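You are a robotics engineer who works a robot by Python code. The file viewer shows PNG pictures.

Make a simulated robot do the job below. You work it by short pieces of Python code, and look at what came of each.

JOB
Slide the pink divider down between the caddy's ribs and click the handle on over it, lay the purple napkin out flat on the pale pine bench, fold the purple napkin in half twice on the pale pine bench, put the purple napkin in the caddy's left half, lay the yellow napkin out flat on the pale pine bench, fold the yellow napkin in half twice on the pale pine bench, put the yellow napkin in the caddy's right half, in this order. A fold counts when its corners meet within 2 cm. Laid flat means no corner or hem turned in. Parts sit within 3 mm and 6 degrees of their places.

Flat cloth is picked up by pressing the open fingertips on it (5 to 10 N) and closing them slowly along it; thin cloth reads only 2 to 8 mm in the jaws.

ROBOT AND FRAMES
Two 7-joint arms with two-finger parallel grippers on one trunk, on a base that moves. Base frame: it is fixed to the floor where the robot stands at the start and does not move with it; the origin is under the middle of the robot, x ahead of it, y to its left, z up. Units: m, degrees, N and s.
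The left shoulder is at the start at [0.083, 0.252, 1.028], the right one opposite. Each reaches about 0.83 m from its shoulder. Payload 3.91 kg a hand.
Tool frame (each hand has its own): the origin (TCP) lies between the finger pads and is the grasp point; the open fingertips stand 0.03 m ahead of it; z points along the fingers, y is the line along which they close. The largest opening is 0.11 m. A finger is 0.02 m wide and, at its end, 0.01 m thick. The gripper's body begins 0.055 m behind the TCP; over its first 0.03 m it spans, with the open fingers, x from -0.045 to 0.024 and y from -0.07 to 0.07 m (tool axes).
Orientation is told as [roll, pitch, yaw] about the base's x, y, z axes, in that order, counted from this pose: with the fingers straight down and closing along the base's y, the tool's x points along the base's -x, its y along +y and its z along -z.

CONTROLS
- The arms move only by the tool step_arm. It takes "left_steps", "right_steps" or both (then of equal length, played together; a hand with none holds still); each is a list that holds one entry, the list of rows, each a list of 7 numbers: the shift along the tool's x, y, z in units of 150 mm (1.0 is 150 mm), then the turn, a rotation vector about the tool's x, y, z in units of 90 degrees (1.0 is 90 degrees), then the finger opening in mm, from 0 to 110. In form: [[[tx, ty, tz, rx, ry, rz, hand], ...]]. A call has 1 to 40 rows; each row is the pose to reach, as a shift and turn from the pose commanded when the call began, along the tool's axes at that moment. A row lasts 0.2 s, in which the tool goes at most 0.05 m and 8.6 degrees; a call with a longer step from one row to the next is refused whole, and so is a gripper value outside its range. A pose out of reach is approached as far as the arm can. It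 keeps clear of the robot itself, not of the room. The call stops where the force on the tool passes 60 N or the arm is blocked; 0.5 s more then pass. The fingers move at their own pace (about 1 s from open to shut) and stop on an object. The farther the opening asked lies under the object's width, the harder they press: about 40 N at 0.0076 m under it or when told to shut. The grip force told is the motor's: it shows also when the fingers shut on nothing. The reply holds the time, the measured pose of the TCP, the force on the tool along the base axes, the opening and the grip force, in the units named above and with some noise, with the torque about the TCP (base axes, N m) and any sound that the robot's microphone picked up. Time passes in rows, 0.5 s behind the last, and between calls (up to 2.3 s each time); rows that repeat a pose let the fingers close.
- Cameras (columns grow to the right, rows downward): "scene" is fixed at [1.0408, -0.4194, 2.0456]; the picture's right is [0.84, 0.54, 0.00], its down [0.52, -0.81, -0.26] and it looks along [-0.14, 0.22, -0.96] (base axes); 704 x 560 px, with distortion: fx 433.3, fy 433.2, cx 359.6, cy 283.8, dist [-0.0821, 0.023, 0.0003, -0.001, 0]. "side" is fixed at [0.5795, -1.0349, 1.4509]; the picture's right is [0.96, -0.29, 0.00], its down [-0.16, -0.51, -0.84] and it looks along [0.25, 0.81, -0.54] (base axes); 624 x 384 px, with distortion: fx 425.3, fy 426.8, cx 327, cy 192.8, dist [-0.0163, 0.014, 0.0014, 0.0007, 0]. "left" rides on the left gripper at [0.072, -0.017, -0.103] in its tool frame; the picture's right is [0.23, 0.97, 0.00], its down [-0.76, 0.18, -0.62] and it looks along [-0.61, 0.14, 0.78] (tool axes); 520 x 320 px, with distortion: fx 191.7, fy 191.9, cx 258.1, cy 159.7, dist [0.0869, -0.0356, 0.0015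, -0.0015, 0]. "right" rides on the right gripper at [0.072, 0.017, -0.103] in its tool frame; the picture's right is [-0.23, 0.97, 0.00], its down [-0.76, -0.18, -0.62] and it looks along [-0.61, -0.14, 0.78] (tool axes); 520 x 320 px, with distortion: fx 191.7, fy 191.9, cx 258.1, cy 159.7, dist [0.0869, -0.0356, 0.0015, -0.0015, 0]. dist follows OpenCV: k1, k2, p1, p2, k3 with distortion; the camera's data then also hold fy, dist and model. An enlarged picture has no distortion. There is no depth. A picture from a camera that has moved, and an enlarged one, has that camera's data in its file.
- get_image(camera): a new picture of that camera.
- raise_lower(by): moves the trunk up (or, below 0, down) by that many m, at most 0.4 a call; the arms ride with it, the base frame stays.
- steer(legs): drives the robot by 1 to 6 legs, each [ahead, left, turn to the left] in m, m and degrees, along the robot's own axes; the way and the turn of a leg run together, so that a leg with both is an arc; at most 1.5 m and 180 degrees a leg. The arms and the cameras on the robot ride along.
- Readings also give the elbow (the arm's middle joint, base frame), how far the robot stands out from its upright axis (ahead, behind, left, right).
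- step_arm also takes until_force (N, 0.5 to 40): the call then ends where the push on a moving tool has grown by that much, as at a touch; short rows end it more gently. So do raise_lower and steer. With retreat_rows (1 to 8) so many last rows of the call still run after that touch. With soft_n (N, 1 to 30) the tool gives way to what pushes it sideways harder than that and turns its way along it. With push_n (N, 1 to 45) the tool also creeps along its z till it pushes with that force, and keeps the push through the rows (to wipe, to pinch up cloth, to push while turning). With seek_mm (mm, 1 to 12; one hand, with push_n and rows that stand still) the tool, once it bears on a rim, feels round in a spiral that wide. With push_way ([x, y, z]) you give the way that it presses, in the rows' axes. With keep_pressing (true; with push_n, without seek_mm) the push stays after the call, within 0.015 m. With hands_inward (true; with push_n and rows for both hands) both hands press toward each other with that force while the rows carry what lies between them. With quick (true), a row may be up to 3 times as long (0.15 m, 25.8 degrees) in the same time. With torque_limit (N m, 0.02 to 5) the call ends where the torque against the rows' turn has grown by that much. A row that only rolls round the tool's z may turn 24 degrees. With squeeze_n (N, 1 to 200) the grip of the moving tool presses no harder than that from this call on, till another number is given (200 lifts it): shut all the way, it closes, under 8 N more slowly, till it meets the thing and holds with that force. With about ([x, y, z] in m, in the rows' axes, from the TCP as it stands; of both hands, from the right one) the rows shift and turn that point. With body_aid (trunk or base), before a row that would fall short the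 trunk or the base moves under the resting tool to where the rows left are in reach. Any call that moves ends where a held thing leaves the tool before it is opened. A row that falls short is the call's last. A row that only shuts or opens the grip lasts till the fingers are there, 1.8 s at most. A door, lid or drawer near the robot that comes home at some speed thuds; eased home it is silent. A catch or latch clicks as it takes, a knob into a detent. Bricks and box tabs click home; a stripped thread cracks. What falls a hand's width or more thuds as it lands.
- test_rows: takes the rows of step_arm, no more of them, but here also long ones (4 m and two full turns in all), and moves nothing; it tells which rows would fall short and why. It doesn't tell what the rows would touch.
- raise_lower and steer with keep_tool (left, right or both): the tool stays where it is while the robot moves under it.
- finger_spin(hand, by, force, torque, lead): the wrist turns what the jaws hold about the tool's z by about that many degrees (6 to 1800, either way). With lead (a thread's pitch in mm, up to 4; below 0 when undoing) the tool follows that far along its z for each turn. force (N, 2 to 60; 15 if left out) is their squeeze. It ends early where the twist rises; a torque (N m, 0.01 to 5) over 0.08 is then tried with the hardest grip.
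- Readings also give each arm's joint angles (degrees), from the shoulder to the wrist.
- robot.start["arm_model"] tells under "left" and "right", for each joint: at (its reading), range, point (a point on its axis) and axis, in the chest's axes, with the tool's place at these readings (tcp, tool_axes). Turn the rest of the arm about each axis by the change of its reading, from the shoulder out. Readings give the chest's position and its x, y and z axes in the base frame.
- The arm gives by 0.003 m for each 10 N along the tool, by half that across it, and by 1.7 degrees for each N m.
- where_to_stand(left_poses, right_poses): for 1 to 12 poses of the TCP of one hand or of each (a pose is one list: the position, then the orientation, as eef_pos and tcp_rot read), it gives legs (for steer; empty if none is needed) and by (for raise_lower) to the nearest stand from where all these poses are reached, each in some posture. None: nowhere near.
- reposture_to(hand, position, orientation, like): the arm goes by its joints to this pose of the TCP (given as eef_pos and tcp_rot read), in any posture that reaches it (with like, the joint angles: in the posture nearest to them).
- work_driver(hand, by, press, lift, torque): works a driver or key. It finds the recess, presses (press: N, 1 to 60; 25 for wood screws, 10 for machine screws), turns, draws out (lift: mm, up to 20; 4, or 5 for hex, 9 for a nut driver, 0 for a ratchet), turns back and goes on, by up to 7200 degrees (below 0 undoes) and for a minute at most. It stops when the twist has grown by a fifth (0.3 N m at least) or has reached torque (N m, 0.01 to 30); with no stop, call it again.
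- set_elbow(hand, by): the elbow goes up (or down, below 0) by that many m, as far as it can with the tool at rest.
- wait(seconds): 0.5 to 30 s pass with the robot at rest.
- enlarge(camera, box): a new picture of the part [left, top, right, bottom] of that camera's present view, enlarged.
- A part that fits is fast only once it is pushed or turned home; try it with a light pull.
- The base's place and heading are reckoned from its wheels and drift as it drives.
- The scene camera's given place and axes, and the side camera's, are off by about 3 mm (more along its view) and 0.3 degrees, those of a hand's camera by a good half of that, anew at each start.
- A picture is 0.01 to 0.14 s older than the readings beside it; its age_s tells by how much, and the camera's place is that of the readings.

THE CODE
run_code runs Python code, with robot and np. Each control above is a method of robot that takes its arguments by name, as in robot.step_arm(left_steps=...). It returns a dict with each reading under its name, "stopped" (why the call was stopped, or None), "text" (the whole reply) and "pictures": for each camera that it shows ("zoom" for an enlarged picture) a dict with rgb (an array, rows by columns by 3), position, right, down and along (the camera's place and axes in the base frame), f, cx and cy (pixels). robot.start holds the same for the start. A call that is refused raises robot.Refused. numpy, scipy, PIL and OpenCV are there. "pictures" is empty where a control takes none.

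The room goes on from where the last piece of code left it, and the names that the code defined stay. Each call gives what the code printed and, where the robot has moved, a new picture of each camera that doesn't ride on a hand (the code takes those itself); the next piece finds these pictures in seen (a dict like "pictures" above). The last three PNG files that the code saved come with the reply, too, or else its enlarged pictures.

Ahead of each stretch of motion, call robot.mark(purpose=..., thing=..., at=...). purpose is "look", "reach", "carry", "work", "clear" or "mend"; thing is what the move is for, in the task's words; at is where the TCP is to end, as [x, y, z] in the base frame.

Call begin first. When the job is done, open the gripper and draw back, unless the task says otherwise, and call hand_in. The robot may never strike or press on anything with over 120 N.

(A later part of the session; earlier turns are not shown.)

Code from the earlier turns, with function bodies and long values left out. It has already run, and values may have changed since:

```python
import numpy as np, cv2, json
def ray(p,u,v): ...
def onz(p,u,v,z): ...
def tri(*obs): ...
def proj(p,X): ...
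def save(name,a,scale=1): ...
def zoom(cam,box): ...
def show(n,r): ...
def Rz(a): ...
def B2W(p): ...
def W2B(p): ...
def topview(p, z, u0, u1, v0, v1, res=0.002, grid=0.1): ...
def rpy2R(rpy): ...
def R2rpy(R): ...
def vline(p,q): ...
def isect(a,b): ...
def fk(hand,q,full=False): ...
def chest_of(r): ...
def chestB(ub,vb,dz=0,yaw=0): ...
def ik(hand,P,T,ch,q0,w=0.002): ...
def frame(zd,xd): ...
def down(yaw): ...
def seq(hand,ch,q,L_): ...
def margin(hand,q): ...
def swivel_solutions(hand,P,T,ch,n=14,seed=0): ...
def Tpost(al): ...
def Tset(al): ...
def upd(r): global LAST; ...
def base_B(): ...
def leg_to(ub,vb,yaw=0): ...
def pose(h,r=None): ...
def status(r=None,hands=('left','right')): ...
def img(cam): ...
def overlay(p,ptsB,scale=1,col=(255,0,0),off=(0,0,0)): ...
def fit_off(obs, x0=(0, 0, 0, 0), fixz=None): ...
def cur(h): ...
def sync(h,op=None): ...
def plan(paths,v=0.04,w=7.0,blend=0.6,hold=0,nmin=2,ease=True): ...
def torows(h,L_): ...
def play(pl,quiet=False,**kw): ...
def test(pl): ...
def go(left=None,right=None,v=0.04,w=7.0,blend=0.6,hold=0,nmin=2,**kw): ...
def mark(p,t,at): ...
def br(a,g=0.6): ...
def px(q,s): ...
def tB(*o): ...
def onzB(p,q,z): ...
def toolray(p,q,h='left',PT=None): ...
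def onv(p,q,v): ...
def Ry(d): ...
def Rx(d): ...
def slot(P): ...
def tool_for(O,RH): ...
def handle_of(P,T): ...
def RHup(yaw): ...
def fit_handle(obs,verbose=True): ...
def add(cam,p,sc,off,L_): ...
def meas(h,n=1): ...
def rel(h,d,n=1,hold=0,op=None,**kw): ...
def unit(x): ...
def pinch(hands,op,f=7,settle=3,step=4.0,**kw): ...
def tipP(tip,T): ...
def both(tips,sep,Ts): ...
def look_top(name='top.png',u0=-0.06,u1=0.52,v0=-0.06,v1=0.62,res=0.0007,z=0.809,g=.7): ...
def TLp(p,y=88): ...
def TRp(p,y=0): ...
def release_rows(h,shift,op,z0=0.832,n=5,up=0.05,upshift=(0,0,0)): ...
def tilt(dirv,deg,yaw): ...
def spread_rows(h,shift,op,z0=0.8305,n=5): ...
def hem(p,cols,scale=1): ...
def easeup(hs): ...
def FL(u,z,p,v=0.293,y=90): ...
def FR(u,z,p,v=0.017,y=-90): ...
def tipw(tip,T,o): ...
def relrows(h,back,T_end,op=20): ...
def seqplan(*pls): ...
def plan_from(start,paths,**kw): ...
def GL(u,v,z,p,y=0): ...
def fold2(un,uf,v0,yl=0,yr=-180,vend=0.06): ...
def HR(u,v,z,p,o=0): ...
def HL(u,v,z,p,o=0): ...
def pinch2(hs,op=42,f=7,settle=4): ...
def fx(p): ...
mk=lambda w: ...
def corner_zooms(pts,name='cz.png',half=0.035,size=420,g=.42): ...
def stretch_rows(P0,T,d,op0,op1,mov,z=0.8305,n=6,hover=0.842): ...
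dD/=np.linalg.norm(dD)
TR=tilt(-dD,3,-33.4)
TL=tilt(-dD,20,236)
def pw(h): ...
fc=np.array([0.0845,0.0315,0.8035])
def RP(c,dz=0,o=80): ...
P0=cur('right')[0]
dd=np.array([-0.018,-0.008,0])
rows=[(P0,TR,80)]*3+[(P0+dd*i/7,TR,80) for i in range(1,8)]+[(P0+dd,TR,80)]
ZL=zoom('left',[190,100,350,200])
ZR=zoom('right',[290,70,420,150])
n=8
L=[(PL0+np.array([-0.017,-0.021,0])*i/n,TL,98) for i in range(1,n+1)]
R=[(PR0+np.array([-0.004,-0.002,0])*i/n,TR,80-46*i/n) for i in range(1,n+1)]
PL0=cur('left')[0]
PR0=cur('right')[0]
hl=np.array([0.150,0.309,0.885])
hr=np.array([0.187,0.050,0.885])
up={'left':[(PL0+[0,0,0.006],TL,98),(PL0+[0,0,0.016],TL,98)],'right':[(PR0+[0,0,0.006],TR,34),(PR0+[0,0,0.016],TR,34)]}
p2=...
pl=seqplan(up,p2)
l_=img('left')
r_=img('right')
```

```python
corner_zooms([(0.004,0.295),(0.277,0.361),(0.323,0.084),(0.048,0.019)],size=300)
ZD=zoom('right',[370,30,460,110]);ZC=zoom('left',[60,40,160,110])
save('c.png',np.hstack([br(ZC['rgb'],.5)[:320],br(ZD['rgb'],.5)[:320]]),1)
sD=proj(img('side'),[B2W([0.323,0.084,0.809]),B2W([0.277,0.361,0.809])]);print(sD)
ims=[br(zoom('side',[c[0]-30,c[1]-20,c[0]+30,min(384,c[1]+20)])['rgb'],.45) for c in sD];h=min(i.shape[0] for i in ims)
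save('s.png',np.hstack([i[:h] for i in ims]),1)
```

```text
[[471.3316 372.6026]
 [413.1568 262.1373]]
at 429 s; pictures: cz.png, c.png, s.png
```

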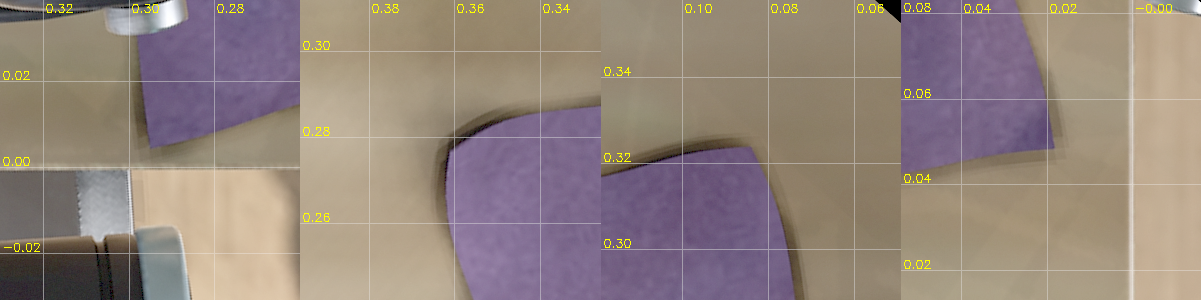

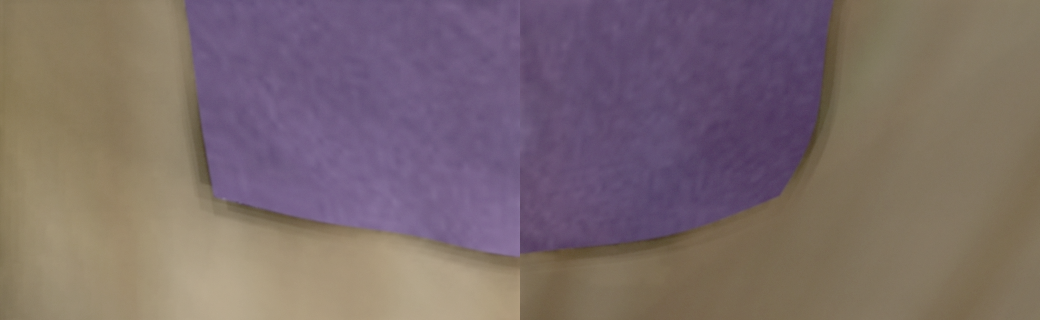

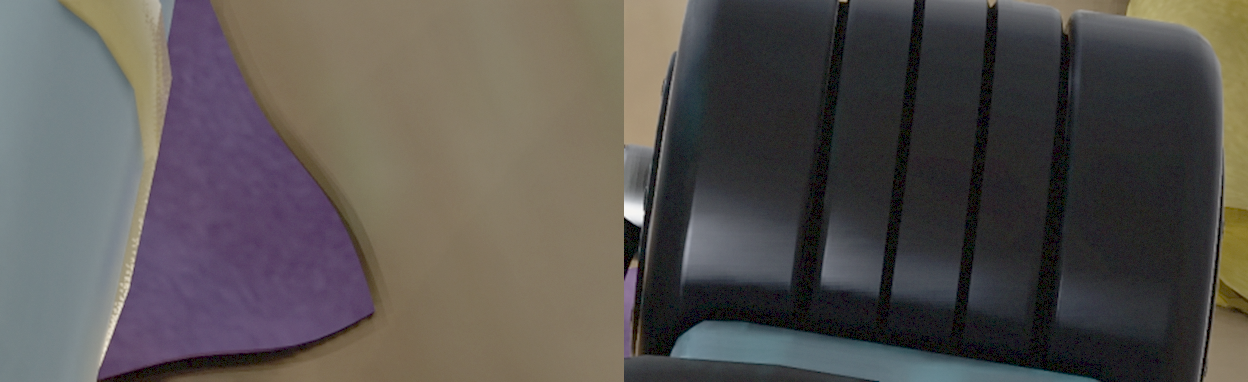

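```python
ZB=zoom('left',[340,90,440,160]);ZAa=zoom('right',[95,95,185,170])
save('c.png',np.hstack([br(ZB['rgb'],.5)[:320],br(ZAa['rgb'],.5)[:320]]),1)
Cc=onzB(ZC,(213,197),0.806);Dd=onzB(ZD,(781-520,196),0.804)
Bb=onzB(l_,px((768,273),2),0.803);Aa=onzB(r_,px((276,284),2),0.803)
print(Aa,Bb,Cc,Dd)
print('mid R',(Aa+Dd)/2,'mid L',(Bb+Cc)/2,np.linalg.norm(Aa-Dd),np.linalg.norm(Bb-Cc))
print('hem L',[np.round(onzB(l_,px(q,2),0.804)[:2],4) for q in ((300,184),(440,209),(520,225),(620,245),(690,252))])
print('hem R',[np.round(onzB(r_,px(q,2),0.804)[:2],4) for q in ((380,258),(450,240),(505,238),(560,222),(640,198),(760,181))])
```

```text
[0.0497 0.0038 0.803 ] [0.0088 0.2842 0.803 ] [0.2832 0.3558 0.806 ] [0.3222 0.07   0.804 ]
mid R [0.1859 0.0369 0.8035] mid L [0.146  0.32   0.8045] 0.28049861097325285 0.28365833293095316
hem L [array([0.2445, 0.3455]), array([0.1827, 0.3276]), array([0.1435, 0.3174]), array([0.0912, 0.3044]), array([0.0558, 0.2919])]
hem R [array([0.1106, 0.0212]), array([0.1491, 0.032 ]), array([0.1777, 0.0333]), array([0.2056, 0.0419]), array([0.2431, 0.0537]), array([0.2958, 0.0607])]
at 429 s; pictures: c.png
```

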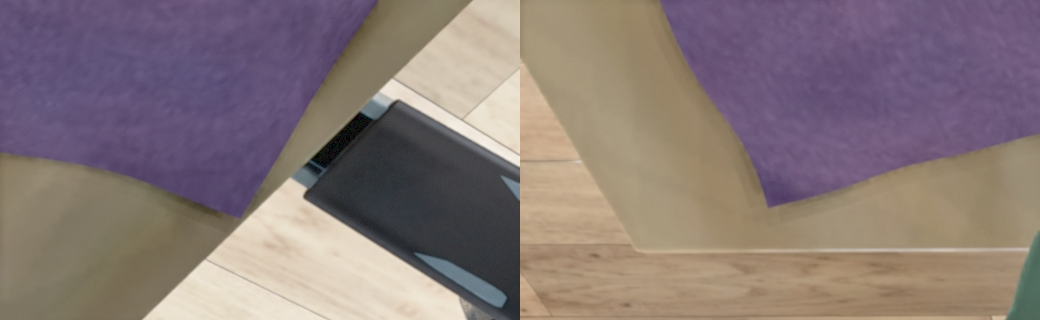

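```python
pl_=np.array([0.1475,0.310,0.84]);pr_=np.array([0.186,0.0455,0.84])
mark('reach','purple napkin',pl_-[0,0,0.009])
go(left=[(pl_,down(102),42)],right=[(pr_,down(-78),42)],v=0.025)
r=pinch2(['left','right'],op=42,f=7)
mark('work','purple napkin first fold',FL(0.135,0.813,-25)[0])
go(left=[FL(0.155,0.835,0,0.308,101)],right=[FR(0.19,0.835,0,0.0425,-79)],v=0.02)
l_=img('left');r_=img('right')
save('c.png',np.hstack([br(l_['rgb'],.55),br(r_['rgb'],.55)]),1)
```

```text
left [0.1477 0.3099 0.8393] [ -0.3   0.  102.2] F [-0.3 -0.2  0.3] M [-0.02 -0.05  0.  ] open 0.0425 grip 0.0 q [124.  38. -89. 120. -90.  91.   4.] elb [0.07 0.61 1.02]
right [0.1866 0.0449 0.8398] [ -0.1   0.1 -78. ] F [-0.1 -0.1 -0.3] M [-0.02 -0.01 -0.01] open 0.0421 grip 0.1 q [127.  35. -92. 111. -88.  89. -27.] elb [ 0.08 -0.25  1.04]
stopped None base [-0.293  0.177 -0.163] chest [-0.225  0.174  1.035] t 430.6
["left joints allow a turn about the tool's z of: [170.0, -170.0]", "right joints allow a turn about the tool's z of: [200.0, -140.0]"]
left [0.1476 0.3106 0.8345] [  0.1   0.  101.9] F [0.9 0.7 0.9] M [0.02 0.01 0.  ] open 0.0017 grip 39.9 q [124.  38. -89. 119. -90.  91.   3.] elb [0.07 0.61 1.02]
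right [0.1846 0.0444 0.835 ] [  0.    0.1 -78. ] F [-0.1 -0.9 -0.4] M [-0.01 -0.04 -0.01] open 0.0022 grip 15.8 q [126.  35. -92. 111. -89.  89. -26.] elb [ 0.08 -0.24  1.03]
stopped None base [-0.293  0.178 -0.163] chest [-0.225  0.174  1.035] t 434.3
["left joints allow a turn about the tool's z of: [170.0, -170.0]", "right joints allow a turn about the tool's z of: [200.0, -140.0]"]
left [0.1561 0.3072 0.8613] [  0.    0.1 100.9] F [-0.1  0.3  0.7] M [ 0.01 -0.05  0.01] open 0.0017 grip 40.1 q [126.  37. -87. 117. -87.  93.   1.] elb [0.07 0.61 1.03]
right [0.1892 0.0438 0.8628] [  0.    0.1 -79.1] F [0.9 0.1 0.2] M [ 0.02 -0.   -0.03] open 0.0022 grip 15.7 q [128.  35. -90. 110. -86.  91. -26.] elb [ 0.08 -0.24  1.04]
stopped None base [-0.293  0.178 -0.163] chest [-0.225  0.174  1.035] t 435.4
["left joints allow a turn about the tool's z of: [170.0, -170.0]", "right joints allow a turn about the tool's z of: [200.0, -140.0]"]
at 435 s; pictures: scene, side, c.png
```

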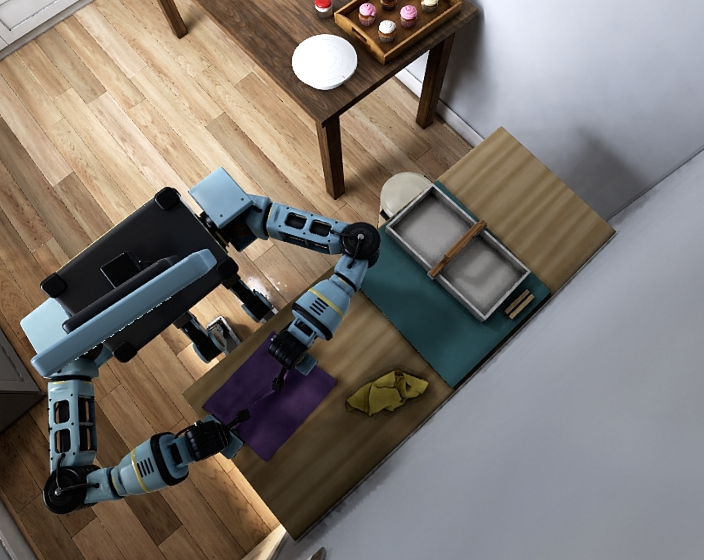

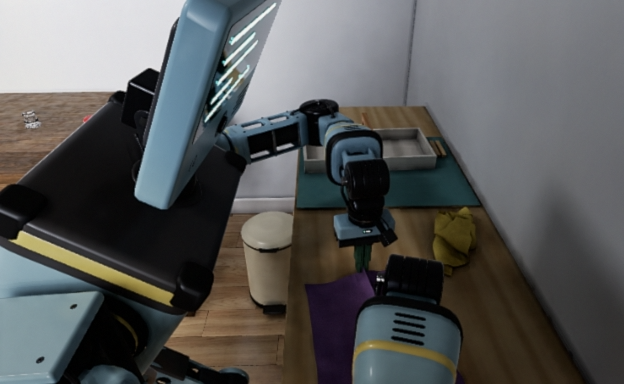

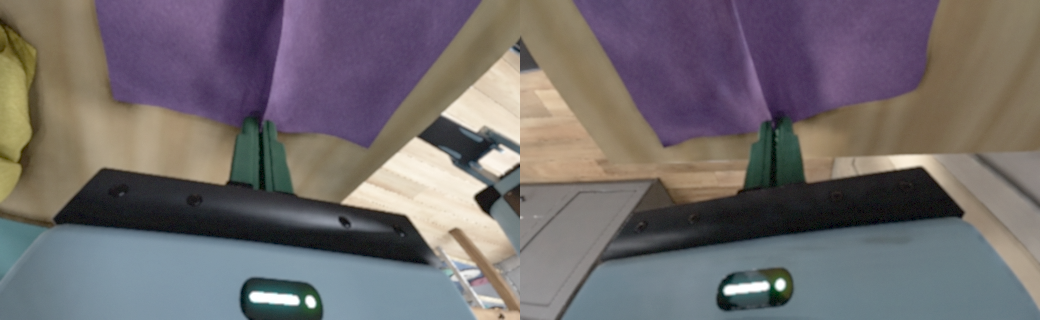

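```python
vl,vr=0.2945,0.026
L=[FL(0.23,0.89,0,0.300,95),FL(0.255,0.955,-5,vl),FL(0.335,0.96,-18,vl)]
R=[FR(0.245,0.89,0,0.0325,-85),FR(0.255,0.955,-5,vr),FR(0.335,0.96,-18,vr)]
pl=plan({'left':L,'right':R},v=0.028);test(pl)
r=play(pl)
l_=img('left');r_=img('right')
save('c.png',np.hstack([br(l_['rgb'],.55),br(r_['rgb'],.55)]),1)
save('s.png',br(zoom('side',[300,190,520,384])['rgb'],.55),1)
```

```text
11 rows: every row is in reach
left [0.3273 0.2945 0.986 ] [-18.2   0.1  90. ] F [0.1 0.2 0.1] M [-0.02  0.01  0.02] open 0.0017 grip 39.8 q [137.  25. -84.  84. -96.  93. -31.] elb [0.1  0.54 1.09]
right [0.3249 0.0246 0.9862] [ 17.9   0.  -90.3] F [0.1 0.5 0.2] M [-0.    0.01 -0.01] open 0.0022 grip 15.8 q [139.  29. -86.  86. -93.  92. -33.] elb [ 0.08 -0.21  1.1 ]
stopped None base [-0.293  0.178 -0.163] chest [-0.225  0.174  1.035] t 438.0
["left joints allow a turn about the tool's z of: [140.0, -200.0]", "right joints allow a turn about the tool's z of: [200.0, -130.0]"]
at 439 s; pictures: scene, side, c.png, s.png
```

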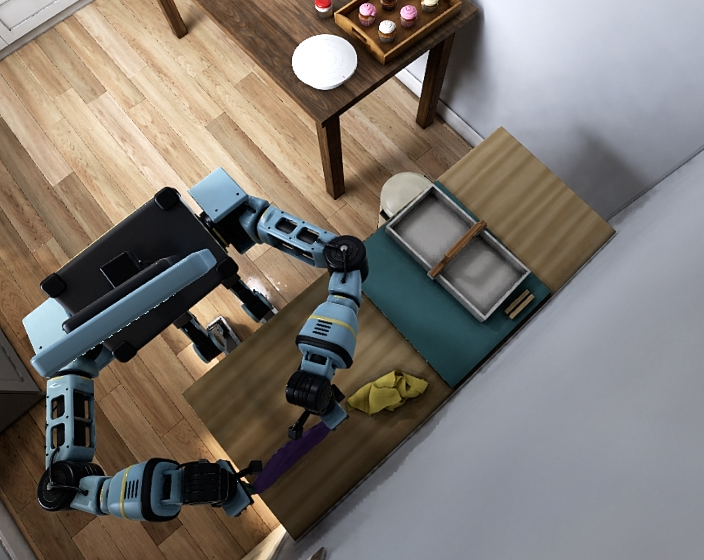

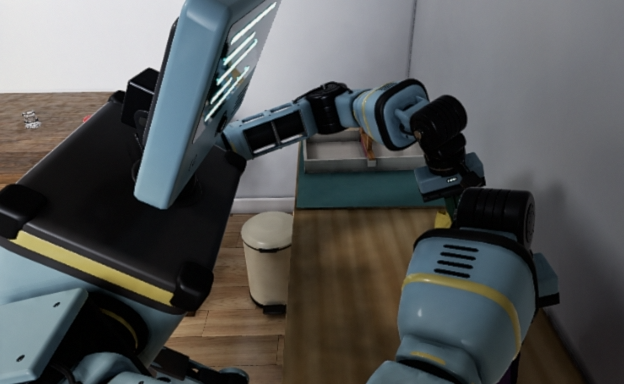

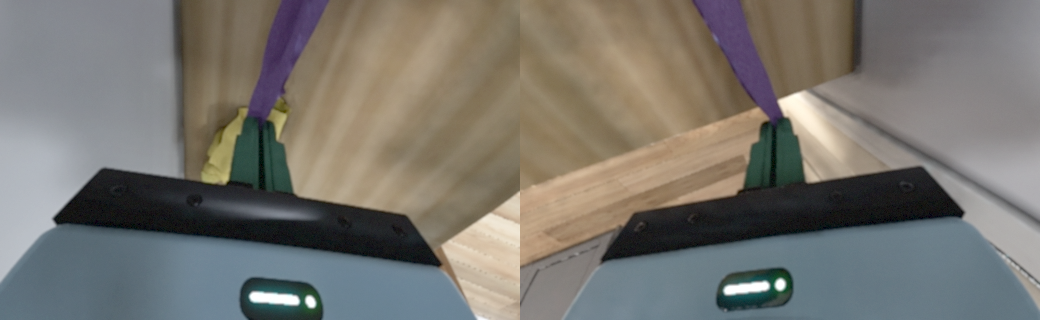

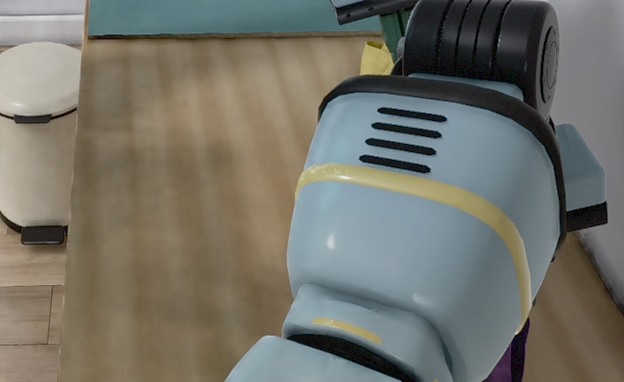

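```python
ws=[(0.30,0.925,-20),(0.205,0.84,-24),(0.165,0.819,-28),(0.135,0.814,-30)]
pl=plan({'left':[FL(u,z,p_,vl) for u,z,p_ in ws],'right':[FR(u,z,p_,vr) for u,z,p_ in ws]},v=0.026);test(pl)
r=play(pl)
l_=img('left');r_=img('right')
save('c.png',np.hstack([br(l_['rgb'],.55),br(r_['rgb'],.55)]),1)
p=look_top(name='top.png',u0=-0.04,u1=0.40,v0=-0.04,v1=0.42,res=0.0005)
```

```text
12 rows: every row is in reach
left [0.1201 0.2959 0.8367] [-29.9  -0.2  90. ] F [-0.6 -0.8 -0.1] M [0.01 0.02 0.04] open 0.0017 grip 40.2 q [ 124.   36.  -95.  141. -123.   95.   15.] elb [0.08 0.6  1.02]
right [0.1204 0.0247 0.8375] [ 29.8   0.  -90.4] F [-0.6 -0.6 -0.1] M [0.01 0.   0.  ] open 0.0022 grip 15.7 q [ 127.   42.  -98.  144. -123.   91.   13.] elb [ 0.06 -0.28  1.03]
stopped None base [-0.293  0.178 -0.163] chest [-0.225  0.174  1.035] t 441.8
["left joints allow a turn about the tool's z of: [210.0, -170.0]", "right joints allow a turn about the tool's z of: [180.0, -210.0]"]
at 442 s; pictures: scene, side, c.png, top.png
```

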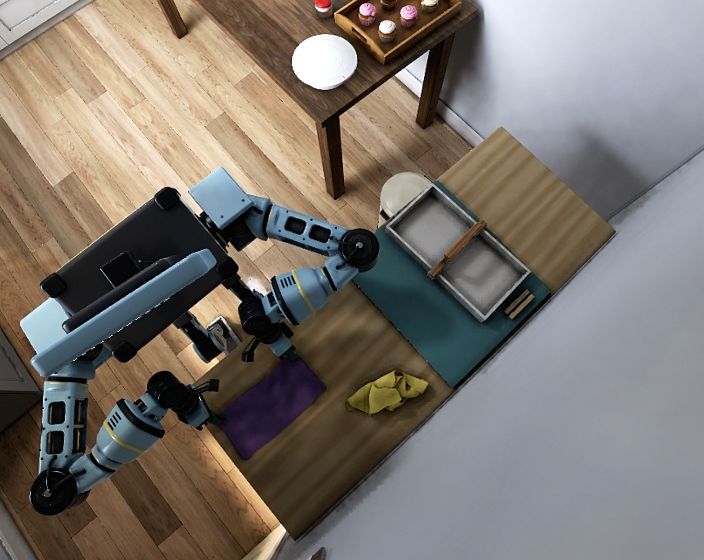

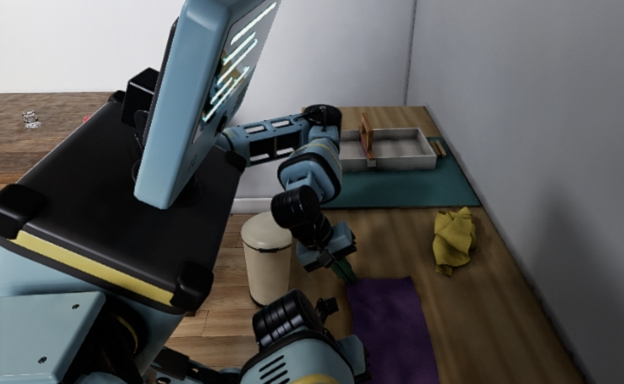

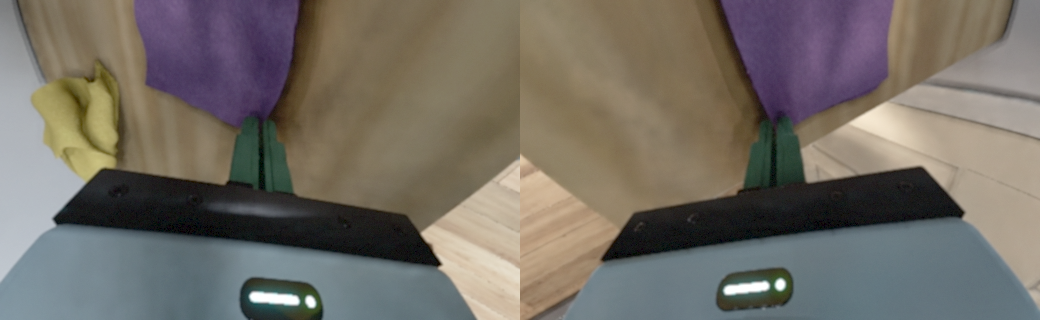

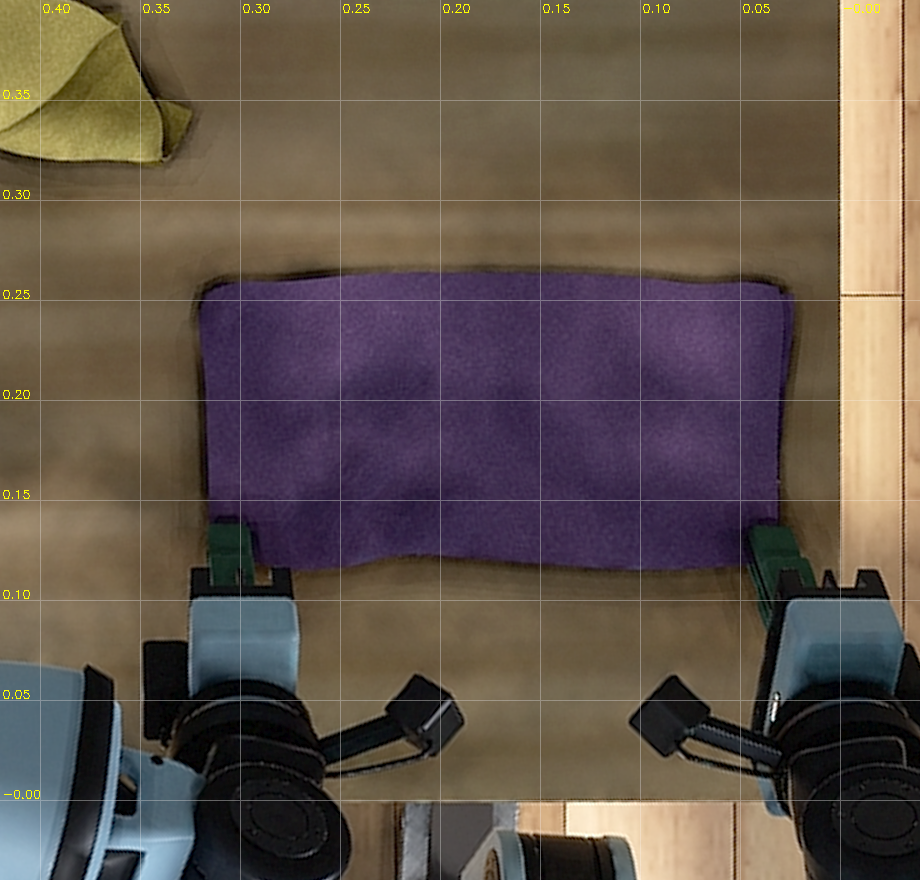

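```python
mark('clear','purple napkin',FL(0.11,0.85,-10,vl)[0])
rl={h:relrows(h,[-1,0,0],None,20) for h in ('left','right')}
def wo(w,o): return (w[0],w[1],o)
v0=0.160
p2=plan_from(rl,{'left':[wo(FL(0.116,0.828,-25,vl),20),wo(FL(0.11,0.855,-10,vl),30),(np.array([0.112,0.24,0.895]),down(40),70),(np.array([0.115,v0+0.02,0.885]),down(0),90)],
 'right':[wo(FR(0.116,0.828,-25,vr),20),wo(FR(0.11,0.855,-10,vr),30),(np.array([0.215,0.06,0.895]),down(-135),70),(np.array([0.25,v0-0.02,0.885]),down(-180),90)]},v=[0.015,0.025,0.04,0.04],w=8)
pl=seqplan(rl,p2);test(pl)
```

```text
22 rows: every row is in reach
at 442 s; pictures: scene, side
```

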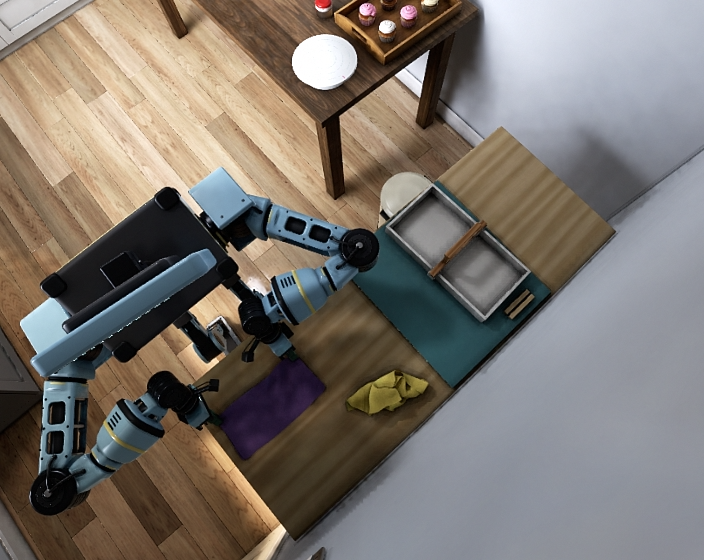

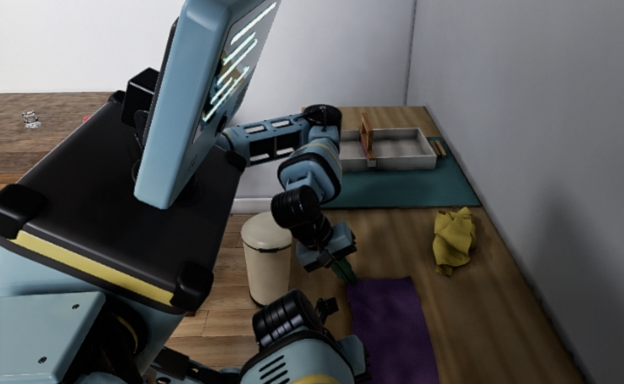

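```python
k=9
r=play({h:pl[h][:k] for h in pl})
p=look_top(name='top.png',u0=0.06,u1=0.32,v0=-0.02,v1=0.38,res=0.0004)
l_=img('left');r_=img('right')
save('c.png',np.hstack([br(l_['rgb'],.55),br(r_['rgb'],.55)]),1)
corner_zooms([(0.255,0.315),(0.255,0.03),(0.12,0.315),(0.12,0.035)],size=300)
```

```text
left [0.1053 0.2921 0.882 ] [-9.6 -0.3 85.1] F [ 0.6  0.2 -0.4] M [-0.03  0.02  0.01] open 0.0699 grip 0.1 q [129.  36. -86. 132. -92.  93.   0.] elb [0.08 0.6  1.05]
right [0.1143 0.0294 0.8802] [  9.3   0.4 -94.7] F [-0.5 -0.3 -0.2] M [ 0.01 -0.01  0.01] open 0.0703 grip 0.0 q [132.  42. -89. 132. -91.  91.   5.] elb [ 0.06 -0.28  1.06]
stopped None base [-0.293  0.177 -0.163] chest [-0.226  0.175  1.037] t 444.1
["left joints allow a turn about the tool's z of: [170.0, -170.0]", "right joints allow a turn about the tool's z of: [160.0, -170.0]"]
at 444 s; pictures: scene, side, top.png, c.png, cz.png
```

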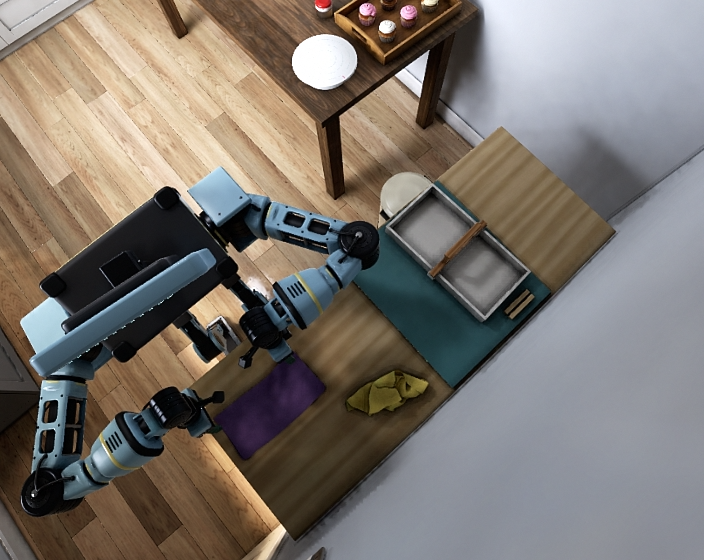

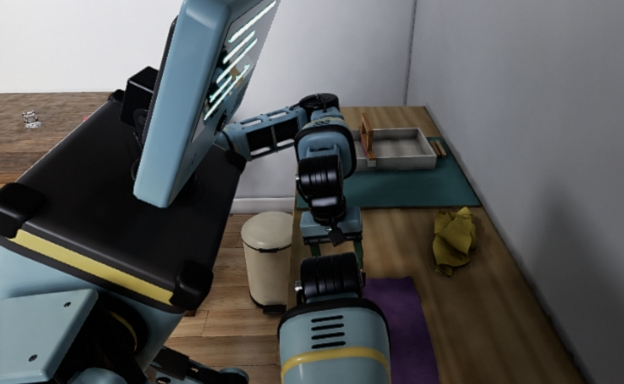

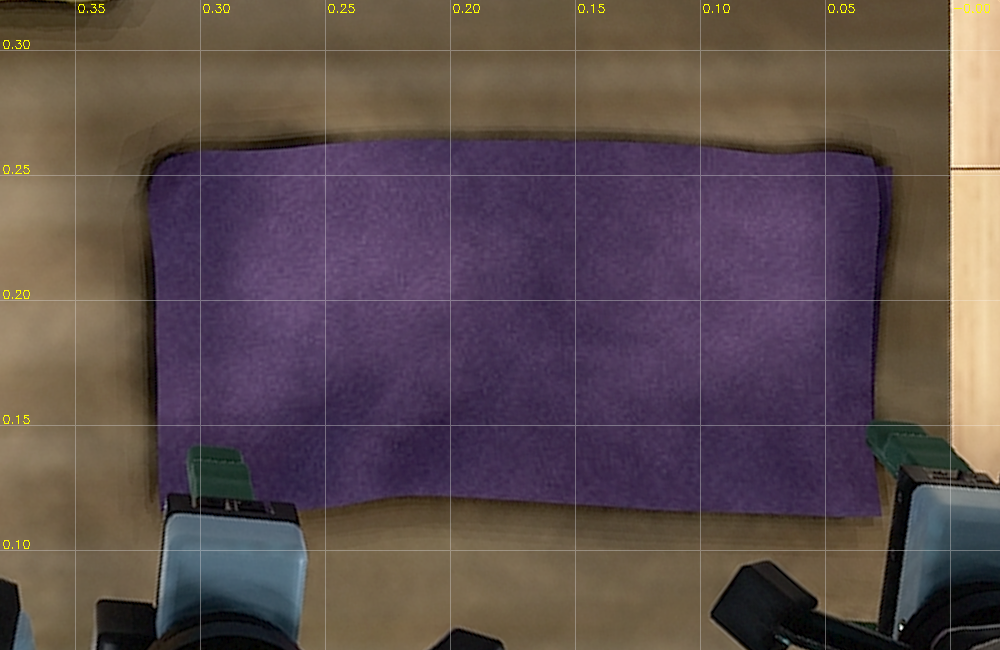

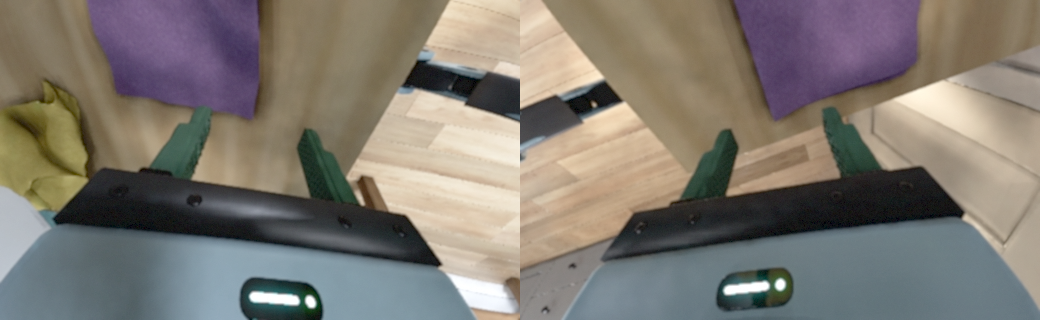

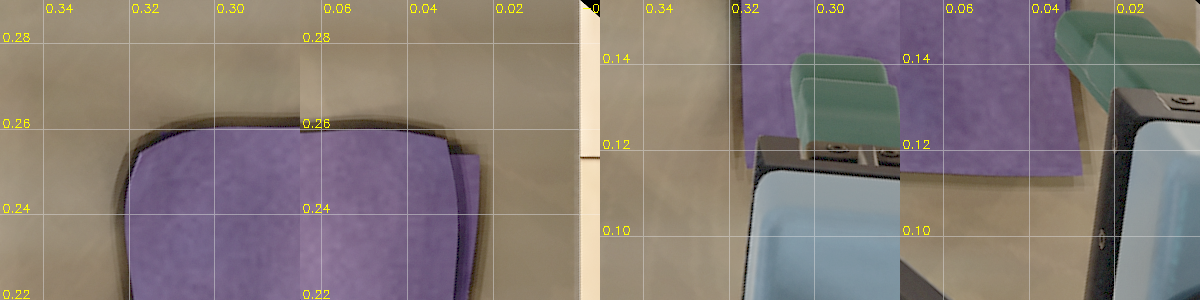

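```python
v0=0.161;un,uf=0.127,0.247
mark('reach','purple napkin',[un,v0,0.831])
pl=plan({'left':[(np.array([0.112,0.24,0.893]),down(40),80),(np.array([0.12,v0+0.01,0.87]),down(0),90),(np.array([un,v0,0.848]),down(0),90)],
 'right':[(np.array([0.215,0.06,0.893]),down(-135),80),(np.array([0.252,v0-0.01,0.87]),down(-180),90),(np.array([uf,v0,0.848]),down(-180),90)]},v=[0.04,0.04,0.015],w=8)
test(pl);r=play(pl)
l_=img('left');r_=img('right')
save('l.png',br(l_['rgb'],.55),2);save('r.png',br(r_['rgb'],.55),2)
```

```text
16 rows: every row is in reach
left [0.128  0.1615 0.844 ] [-0.   0.3  0.2] F [-0.3  0.   0.4] M [0.01 0.05 0.01] open 0.0898 grip 0.2 q [123.  13. -87. 107. -90.  93. -85.] elb [0.12 0.47 1.02]
right [0.2467 0.1607 0.8461] [  0.2  -0.1 179.5] F [-0.2 -0.5  0.7] M [-0.03 -0.03  0.03] open 0.0898 grip 0.0 q [128.  12. -93.  84. -86.  88.  72.] elb [ 0.12 -0.12  1.05]
stopped None base [-0.293  0.178 -0.163] chest [-0.226  0.175  1.036] t 447.6
["left joints allow a turn about the tool's z of: [80.0, -250.0]", "right joints allow a turn about the tool's z of: [100.0, -240.0]"]
at 448 s; pictures: scene, side, l.png, r.png
```

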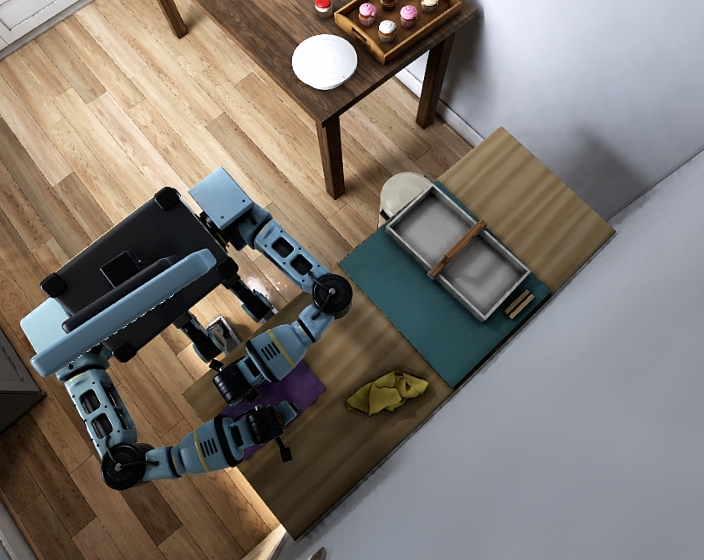

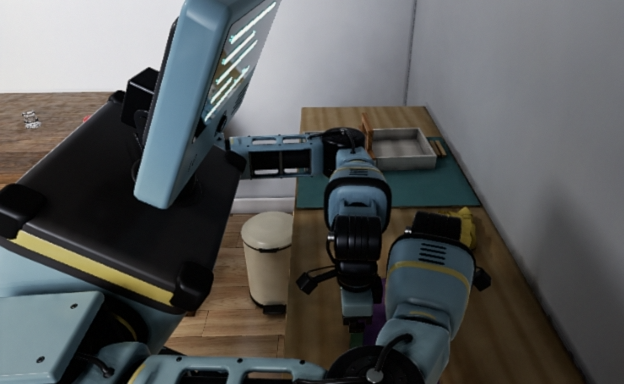

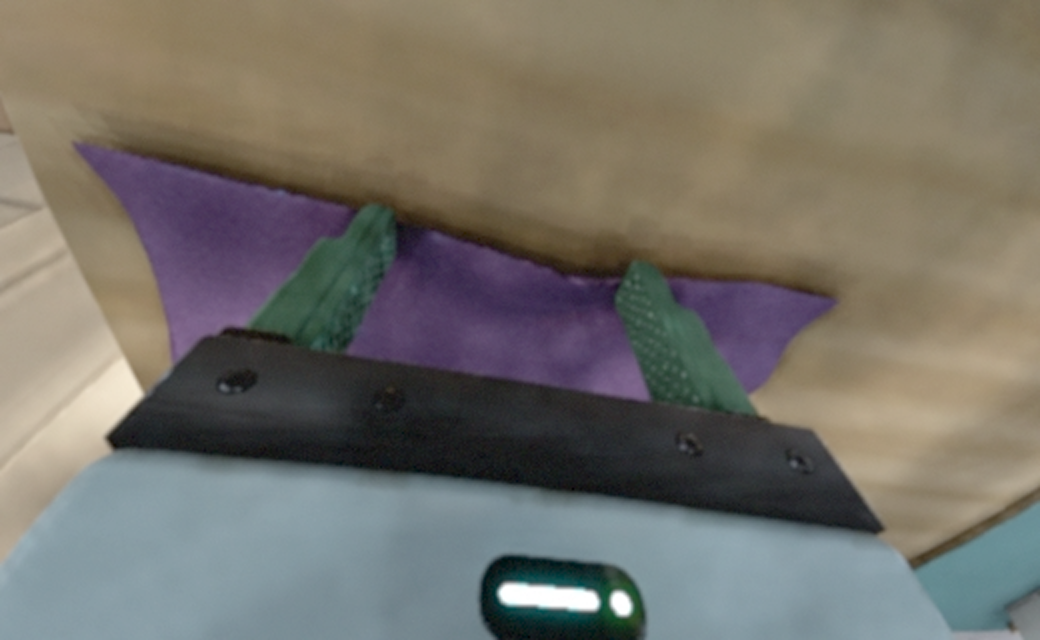

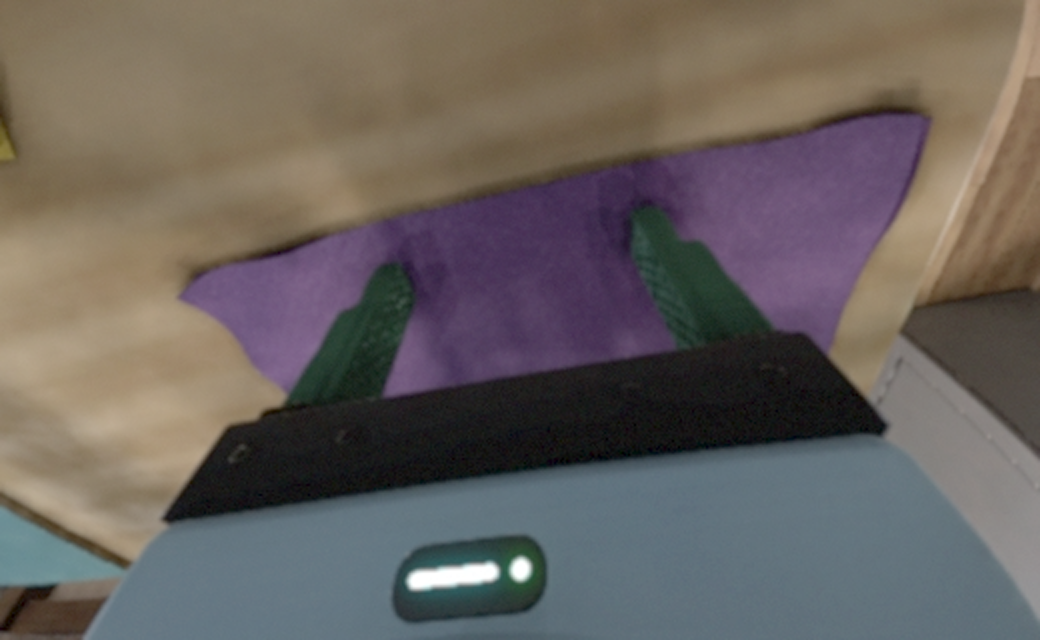

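```python
for z in (0.805,0.81):
    print('fold edge',[np.round(onzB(l_,px(q,2),z)[:2],4) for q in ((75,143),(350,205),(480,245),(580,280),(680,279),(836,299))])
    print('open edge',[np.round(onzB(r_,px(q,2),z)[:2],4) for q in ((181,297),(390,220),(520,190),(640,160),(930,119))])
```

```text
fold edge [array([0.1253, 0.0099]), array([0.1255, 0.0972]), array([0.1302, 0.1477]), array([0.1367, 0.1935]), array([0.1263, 0.2354]), array([0.1205, 0.306 ])]
open edge [array([0.2559, 0.3074]), array([0.2691, 0.2051]), array([0.269, 0.153]), array([0.2691, 0.1094]), array([0.259 , 0.0176])]
fold edge [array([0.1229, 0.0146]), array([0.123 , 0.0989]), array([0.1275, 0.1476]), array([0.1338, 0.1918]), array([0.1238, 0.2323]), array([0.1182, 0.3004])]
open edge [array([0.2581, 0.3016]), array([0.2709, 0.2029]), array([0.2708, 0.1527]), array([0.2709, 0.1105]), array([0.2611, 0.0219])]
at 448 s; pictures: none, as the robot has not moved
```

```python
un,uf=0.1325,0.252
go(left=[(np.array([un,0.158,0.840]),down(0),90)],right=[(np.array([uf,0.160,0.839]),down(-180),90)],v=0.006)
ops=[90]*4+list(np.arange(85,29,-5))
r=play({h:[(cur(h)[0],cur(h)[1],float(o)) for o in ops] for h in ('left','right')},push_n=8)
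l_=img('left');r_=img('right')
save('c.png',np.hstack([br(l_['rgb'],.55),br(r_['rgb'],.55)]),1)
ZR=zoom('right',[180,60,340,160]);ZL=zoom('left',[180,70,340,170]);save('r.png',br(ZR['rgb'],.5),2);save('l.png',br(ZL['rgb'],.5),2)
```

```text
left [0.1323 0.1582 0.8365] [-0.1  0.3  0.2] F [-0.1 -0.   0. ] M [-0.04 -0.   -0.01] open 0.0898 grip 0.1 q [122.  12. -88. 106. -91.  92. -86.] elb [0.12 0.46 1.02]
right [0.2536 0.161  0.8372] [  0.1  -0.1 179.6] F [ 0.3 -0.5 -0.2] M [-0.03  0.   -0.02] open 0.0898 grip 0.0 q [127.  12. -93.  83. -87.  88.  71.] elb [ 0.12 -0.12  1.04]
stopped None base [-0.293  0.177 -0.163] chest [-0.226  0.175  1.036] t 448.7
["left joints allow a turn about the tool's z of: [80.0, -260.0]", "right joints allow a turn about the tool's z of: [100.0, -240.0]"]
left [0.1308 0.1564 0.8308] [ 0.1 -0.4 -0.1] F [1.3 0.7 8.6] M [-0.05 -0.09  0.01] open 0.0298 grip 1.2 q [122.  12. -88. 106. -92.  92. -86.] elb [0.12 0.47 1.01]
right [0.2528 0.1612 0.832 ] [  0.    0.2 179.7] F [-1.5 -0.8  8.3] M [0.01 0.05 0.  ] open 0.0293 grip 1.7 q [127.  12. -94.  83. -88.  87.  71.] elb [ 0.12 -0.12  1.04]
stopped None base [-0.293  0.177 -0.163] chest [-0.226  0.174  1.036] t 455.1
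["left joints allow a turn about the tool's z of: [80.0, -260.0]", "right joints allow a turn about the tool's z of: [100.0, -240.0]"]
at 455 s; pictures: scene, side, c.png, r.png, l.png
```

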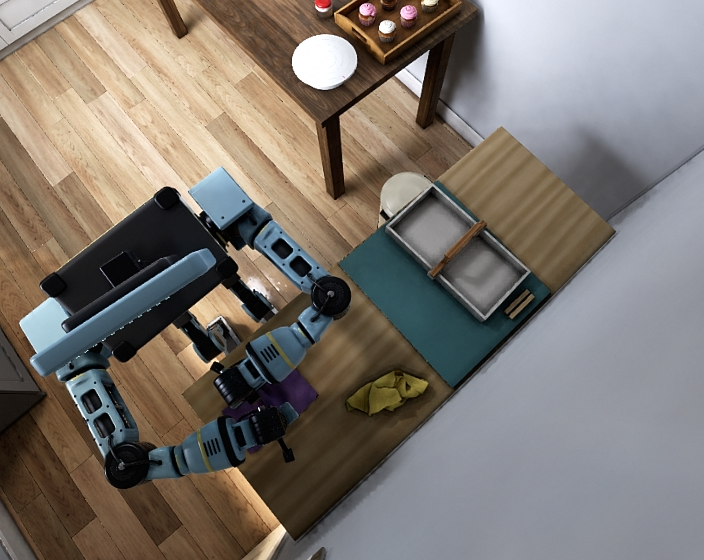

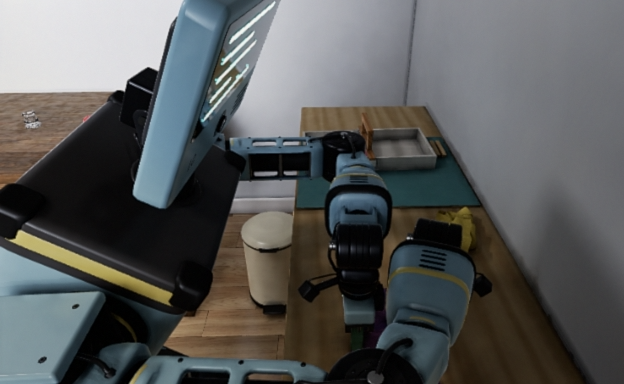

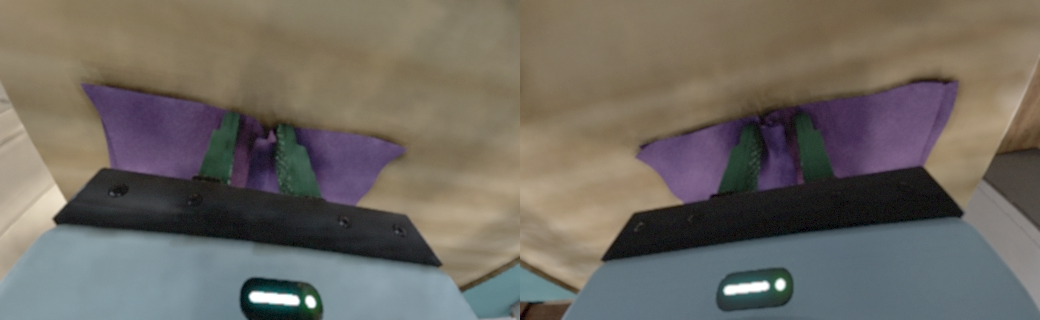

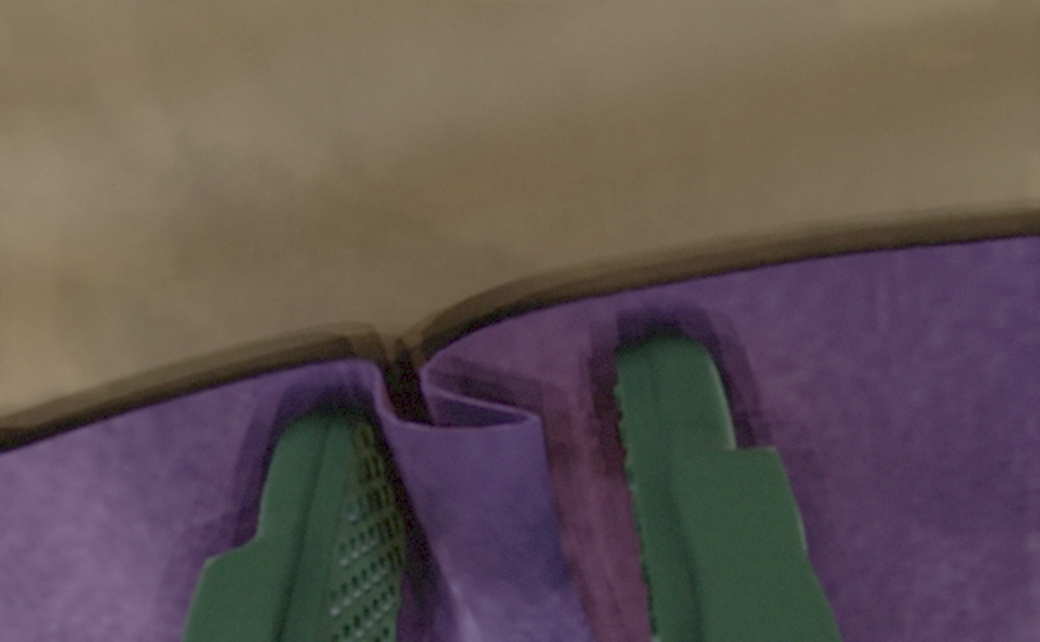

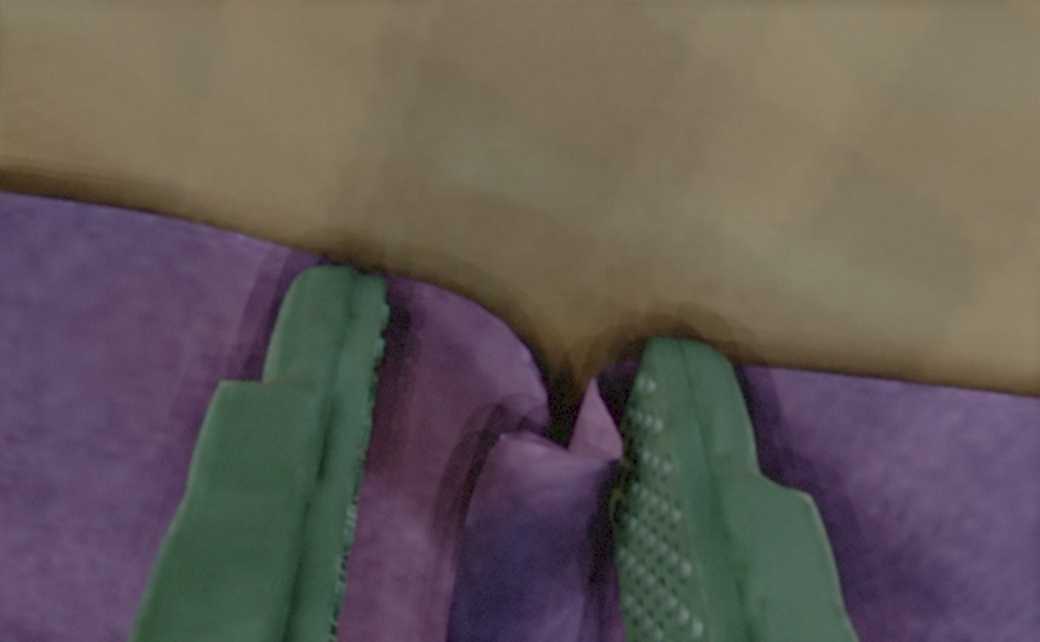

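```python
ops=[25,20,15,10,5,0,0]
r=play({h:[(cur(h)[0],cur(h)[1],float(o)) for o in ops] for h in ('left','right')},push_n=7,squeeze_n=200)
l_=img('left');r_=img('right')
save('c.png',np.hstack([br(l_['rgb'],.55),br(r_['rgb'],.55)]),1)
ZR=zoom('right',[180,60,340,160]);ZL=zoom('left',[180,70,340,170]);save('r.png',br(ZR['rgb'],.5),2);save('l.png',br(ZL['rgb'],.5),2)
```

```text
left [0.1319 0.1597 0.8313] [ 0.1 -0.4 -0.3] F [0.8 0.4 6.2] M [-0.01 -0.03  0.02] open 0.0064 grip 25.9 q [122.  12. -88. 106. -92.  92. -86.] elb [0.12 0.47 1.01]
right [0.2528 0.1616 0.832 ] [ -0.1   0.  179.7] F [-2.3  1.2  7.7] M [0.01 0.07 0.04] open 0.0029 grip 40.0 q [126.  12. -93.  82. -87.  87.  71.] elb [ 0.12 -0.12  1.04]
stopped None base [-0.293  0.178 -0.163] chest [-0.226  0.174  1.036] t 458.2
["left joints allow a turn about the tool's z of: [80.0, -260.0]", "right joints allow a turn about the tool's z of: [100.0, -240.0]"]
at 458 s; pictures: scene, side, c.png, r.png, l.png
```

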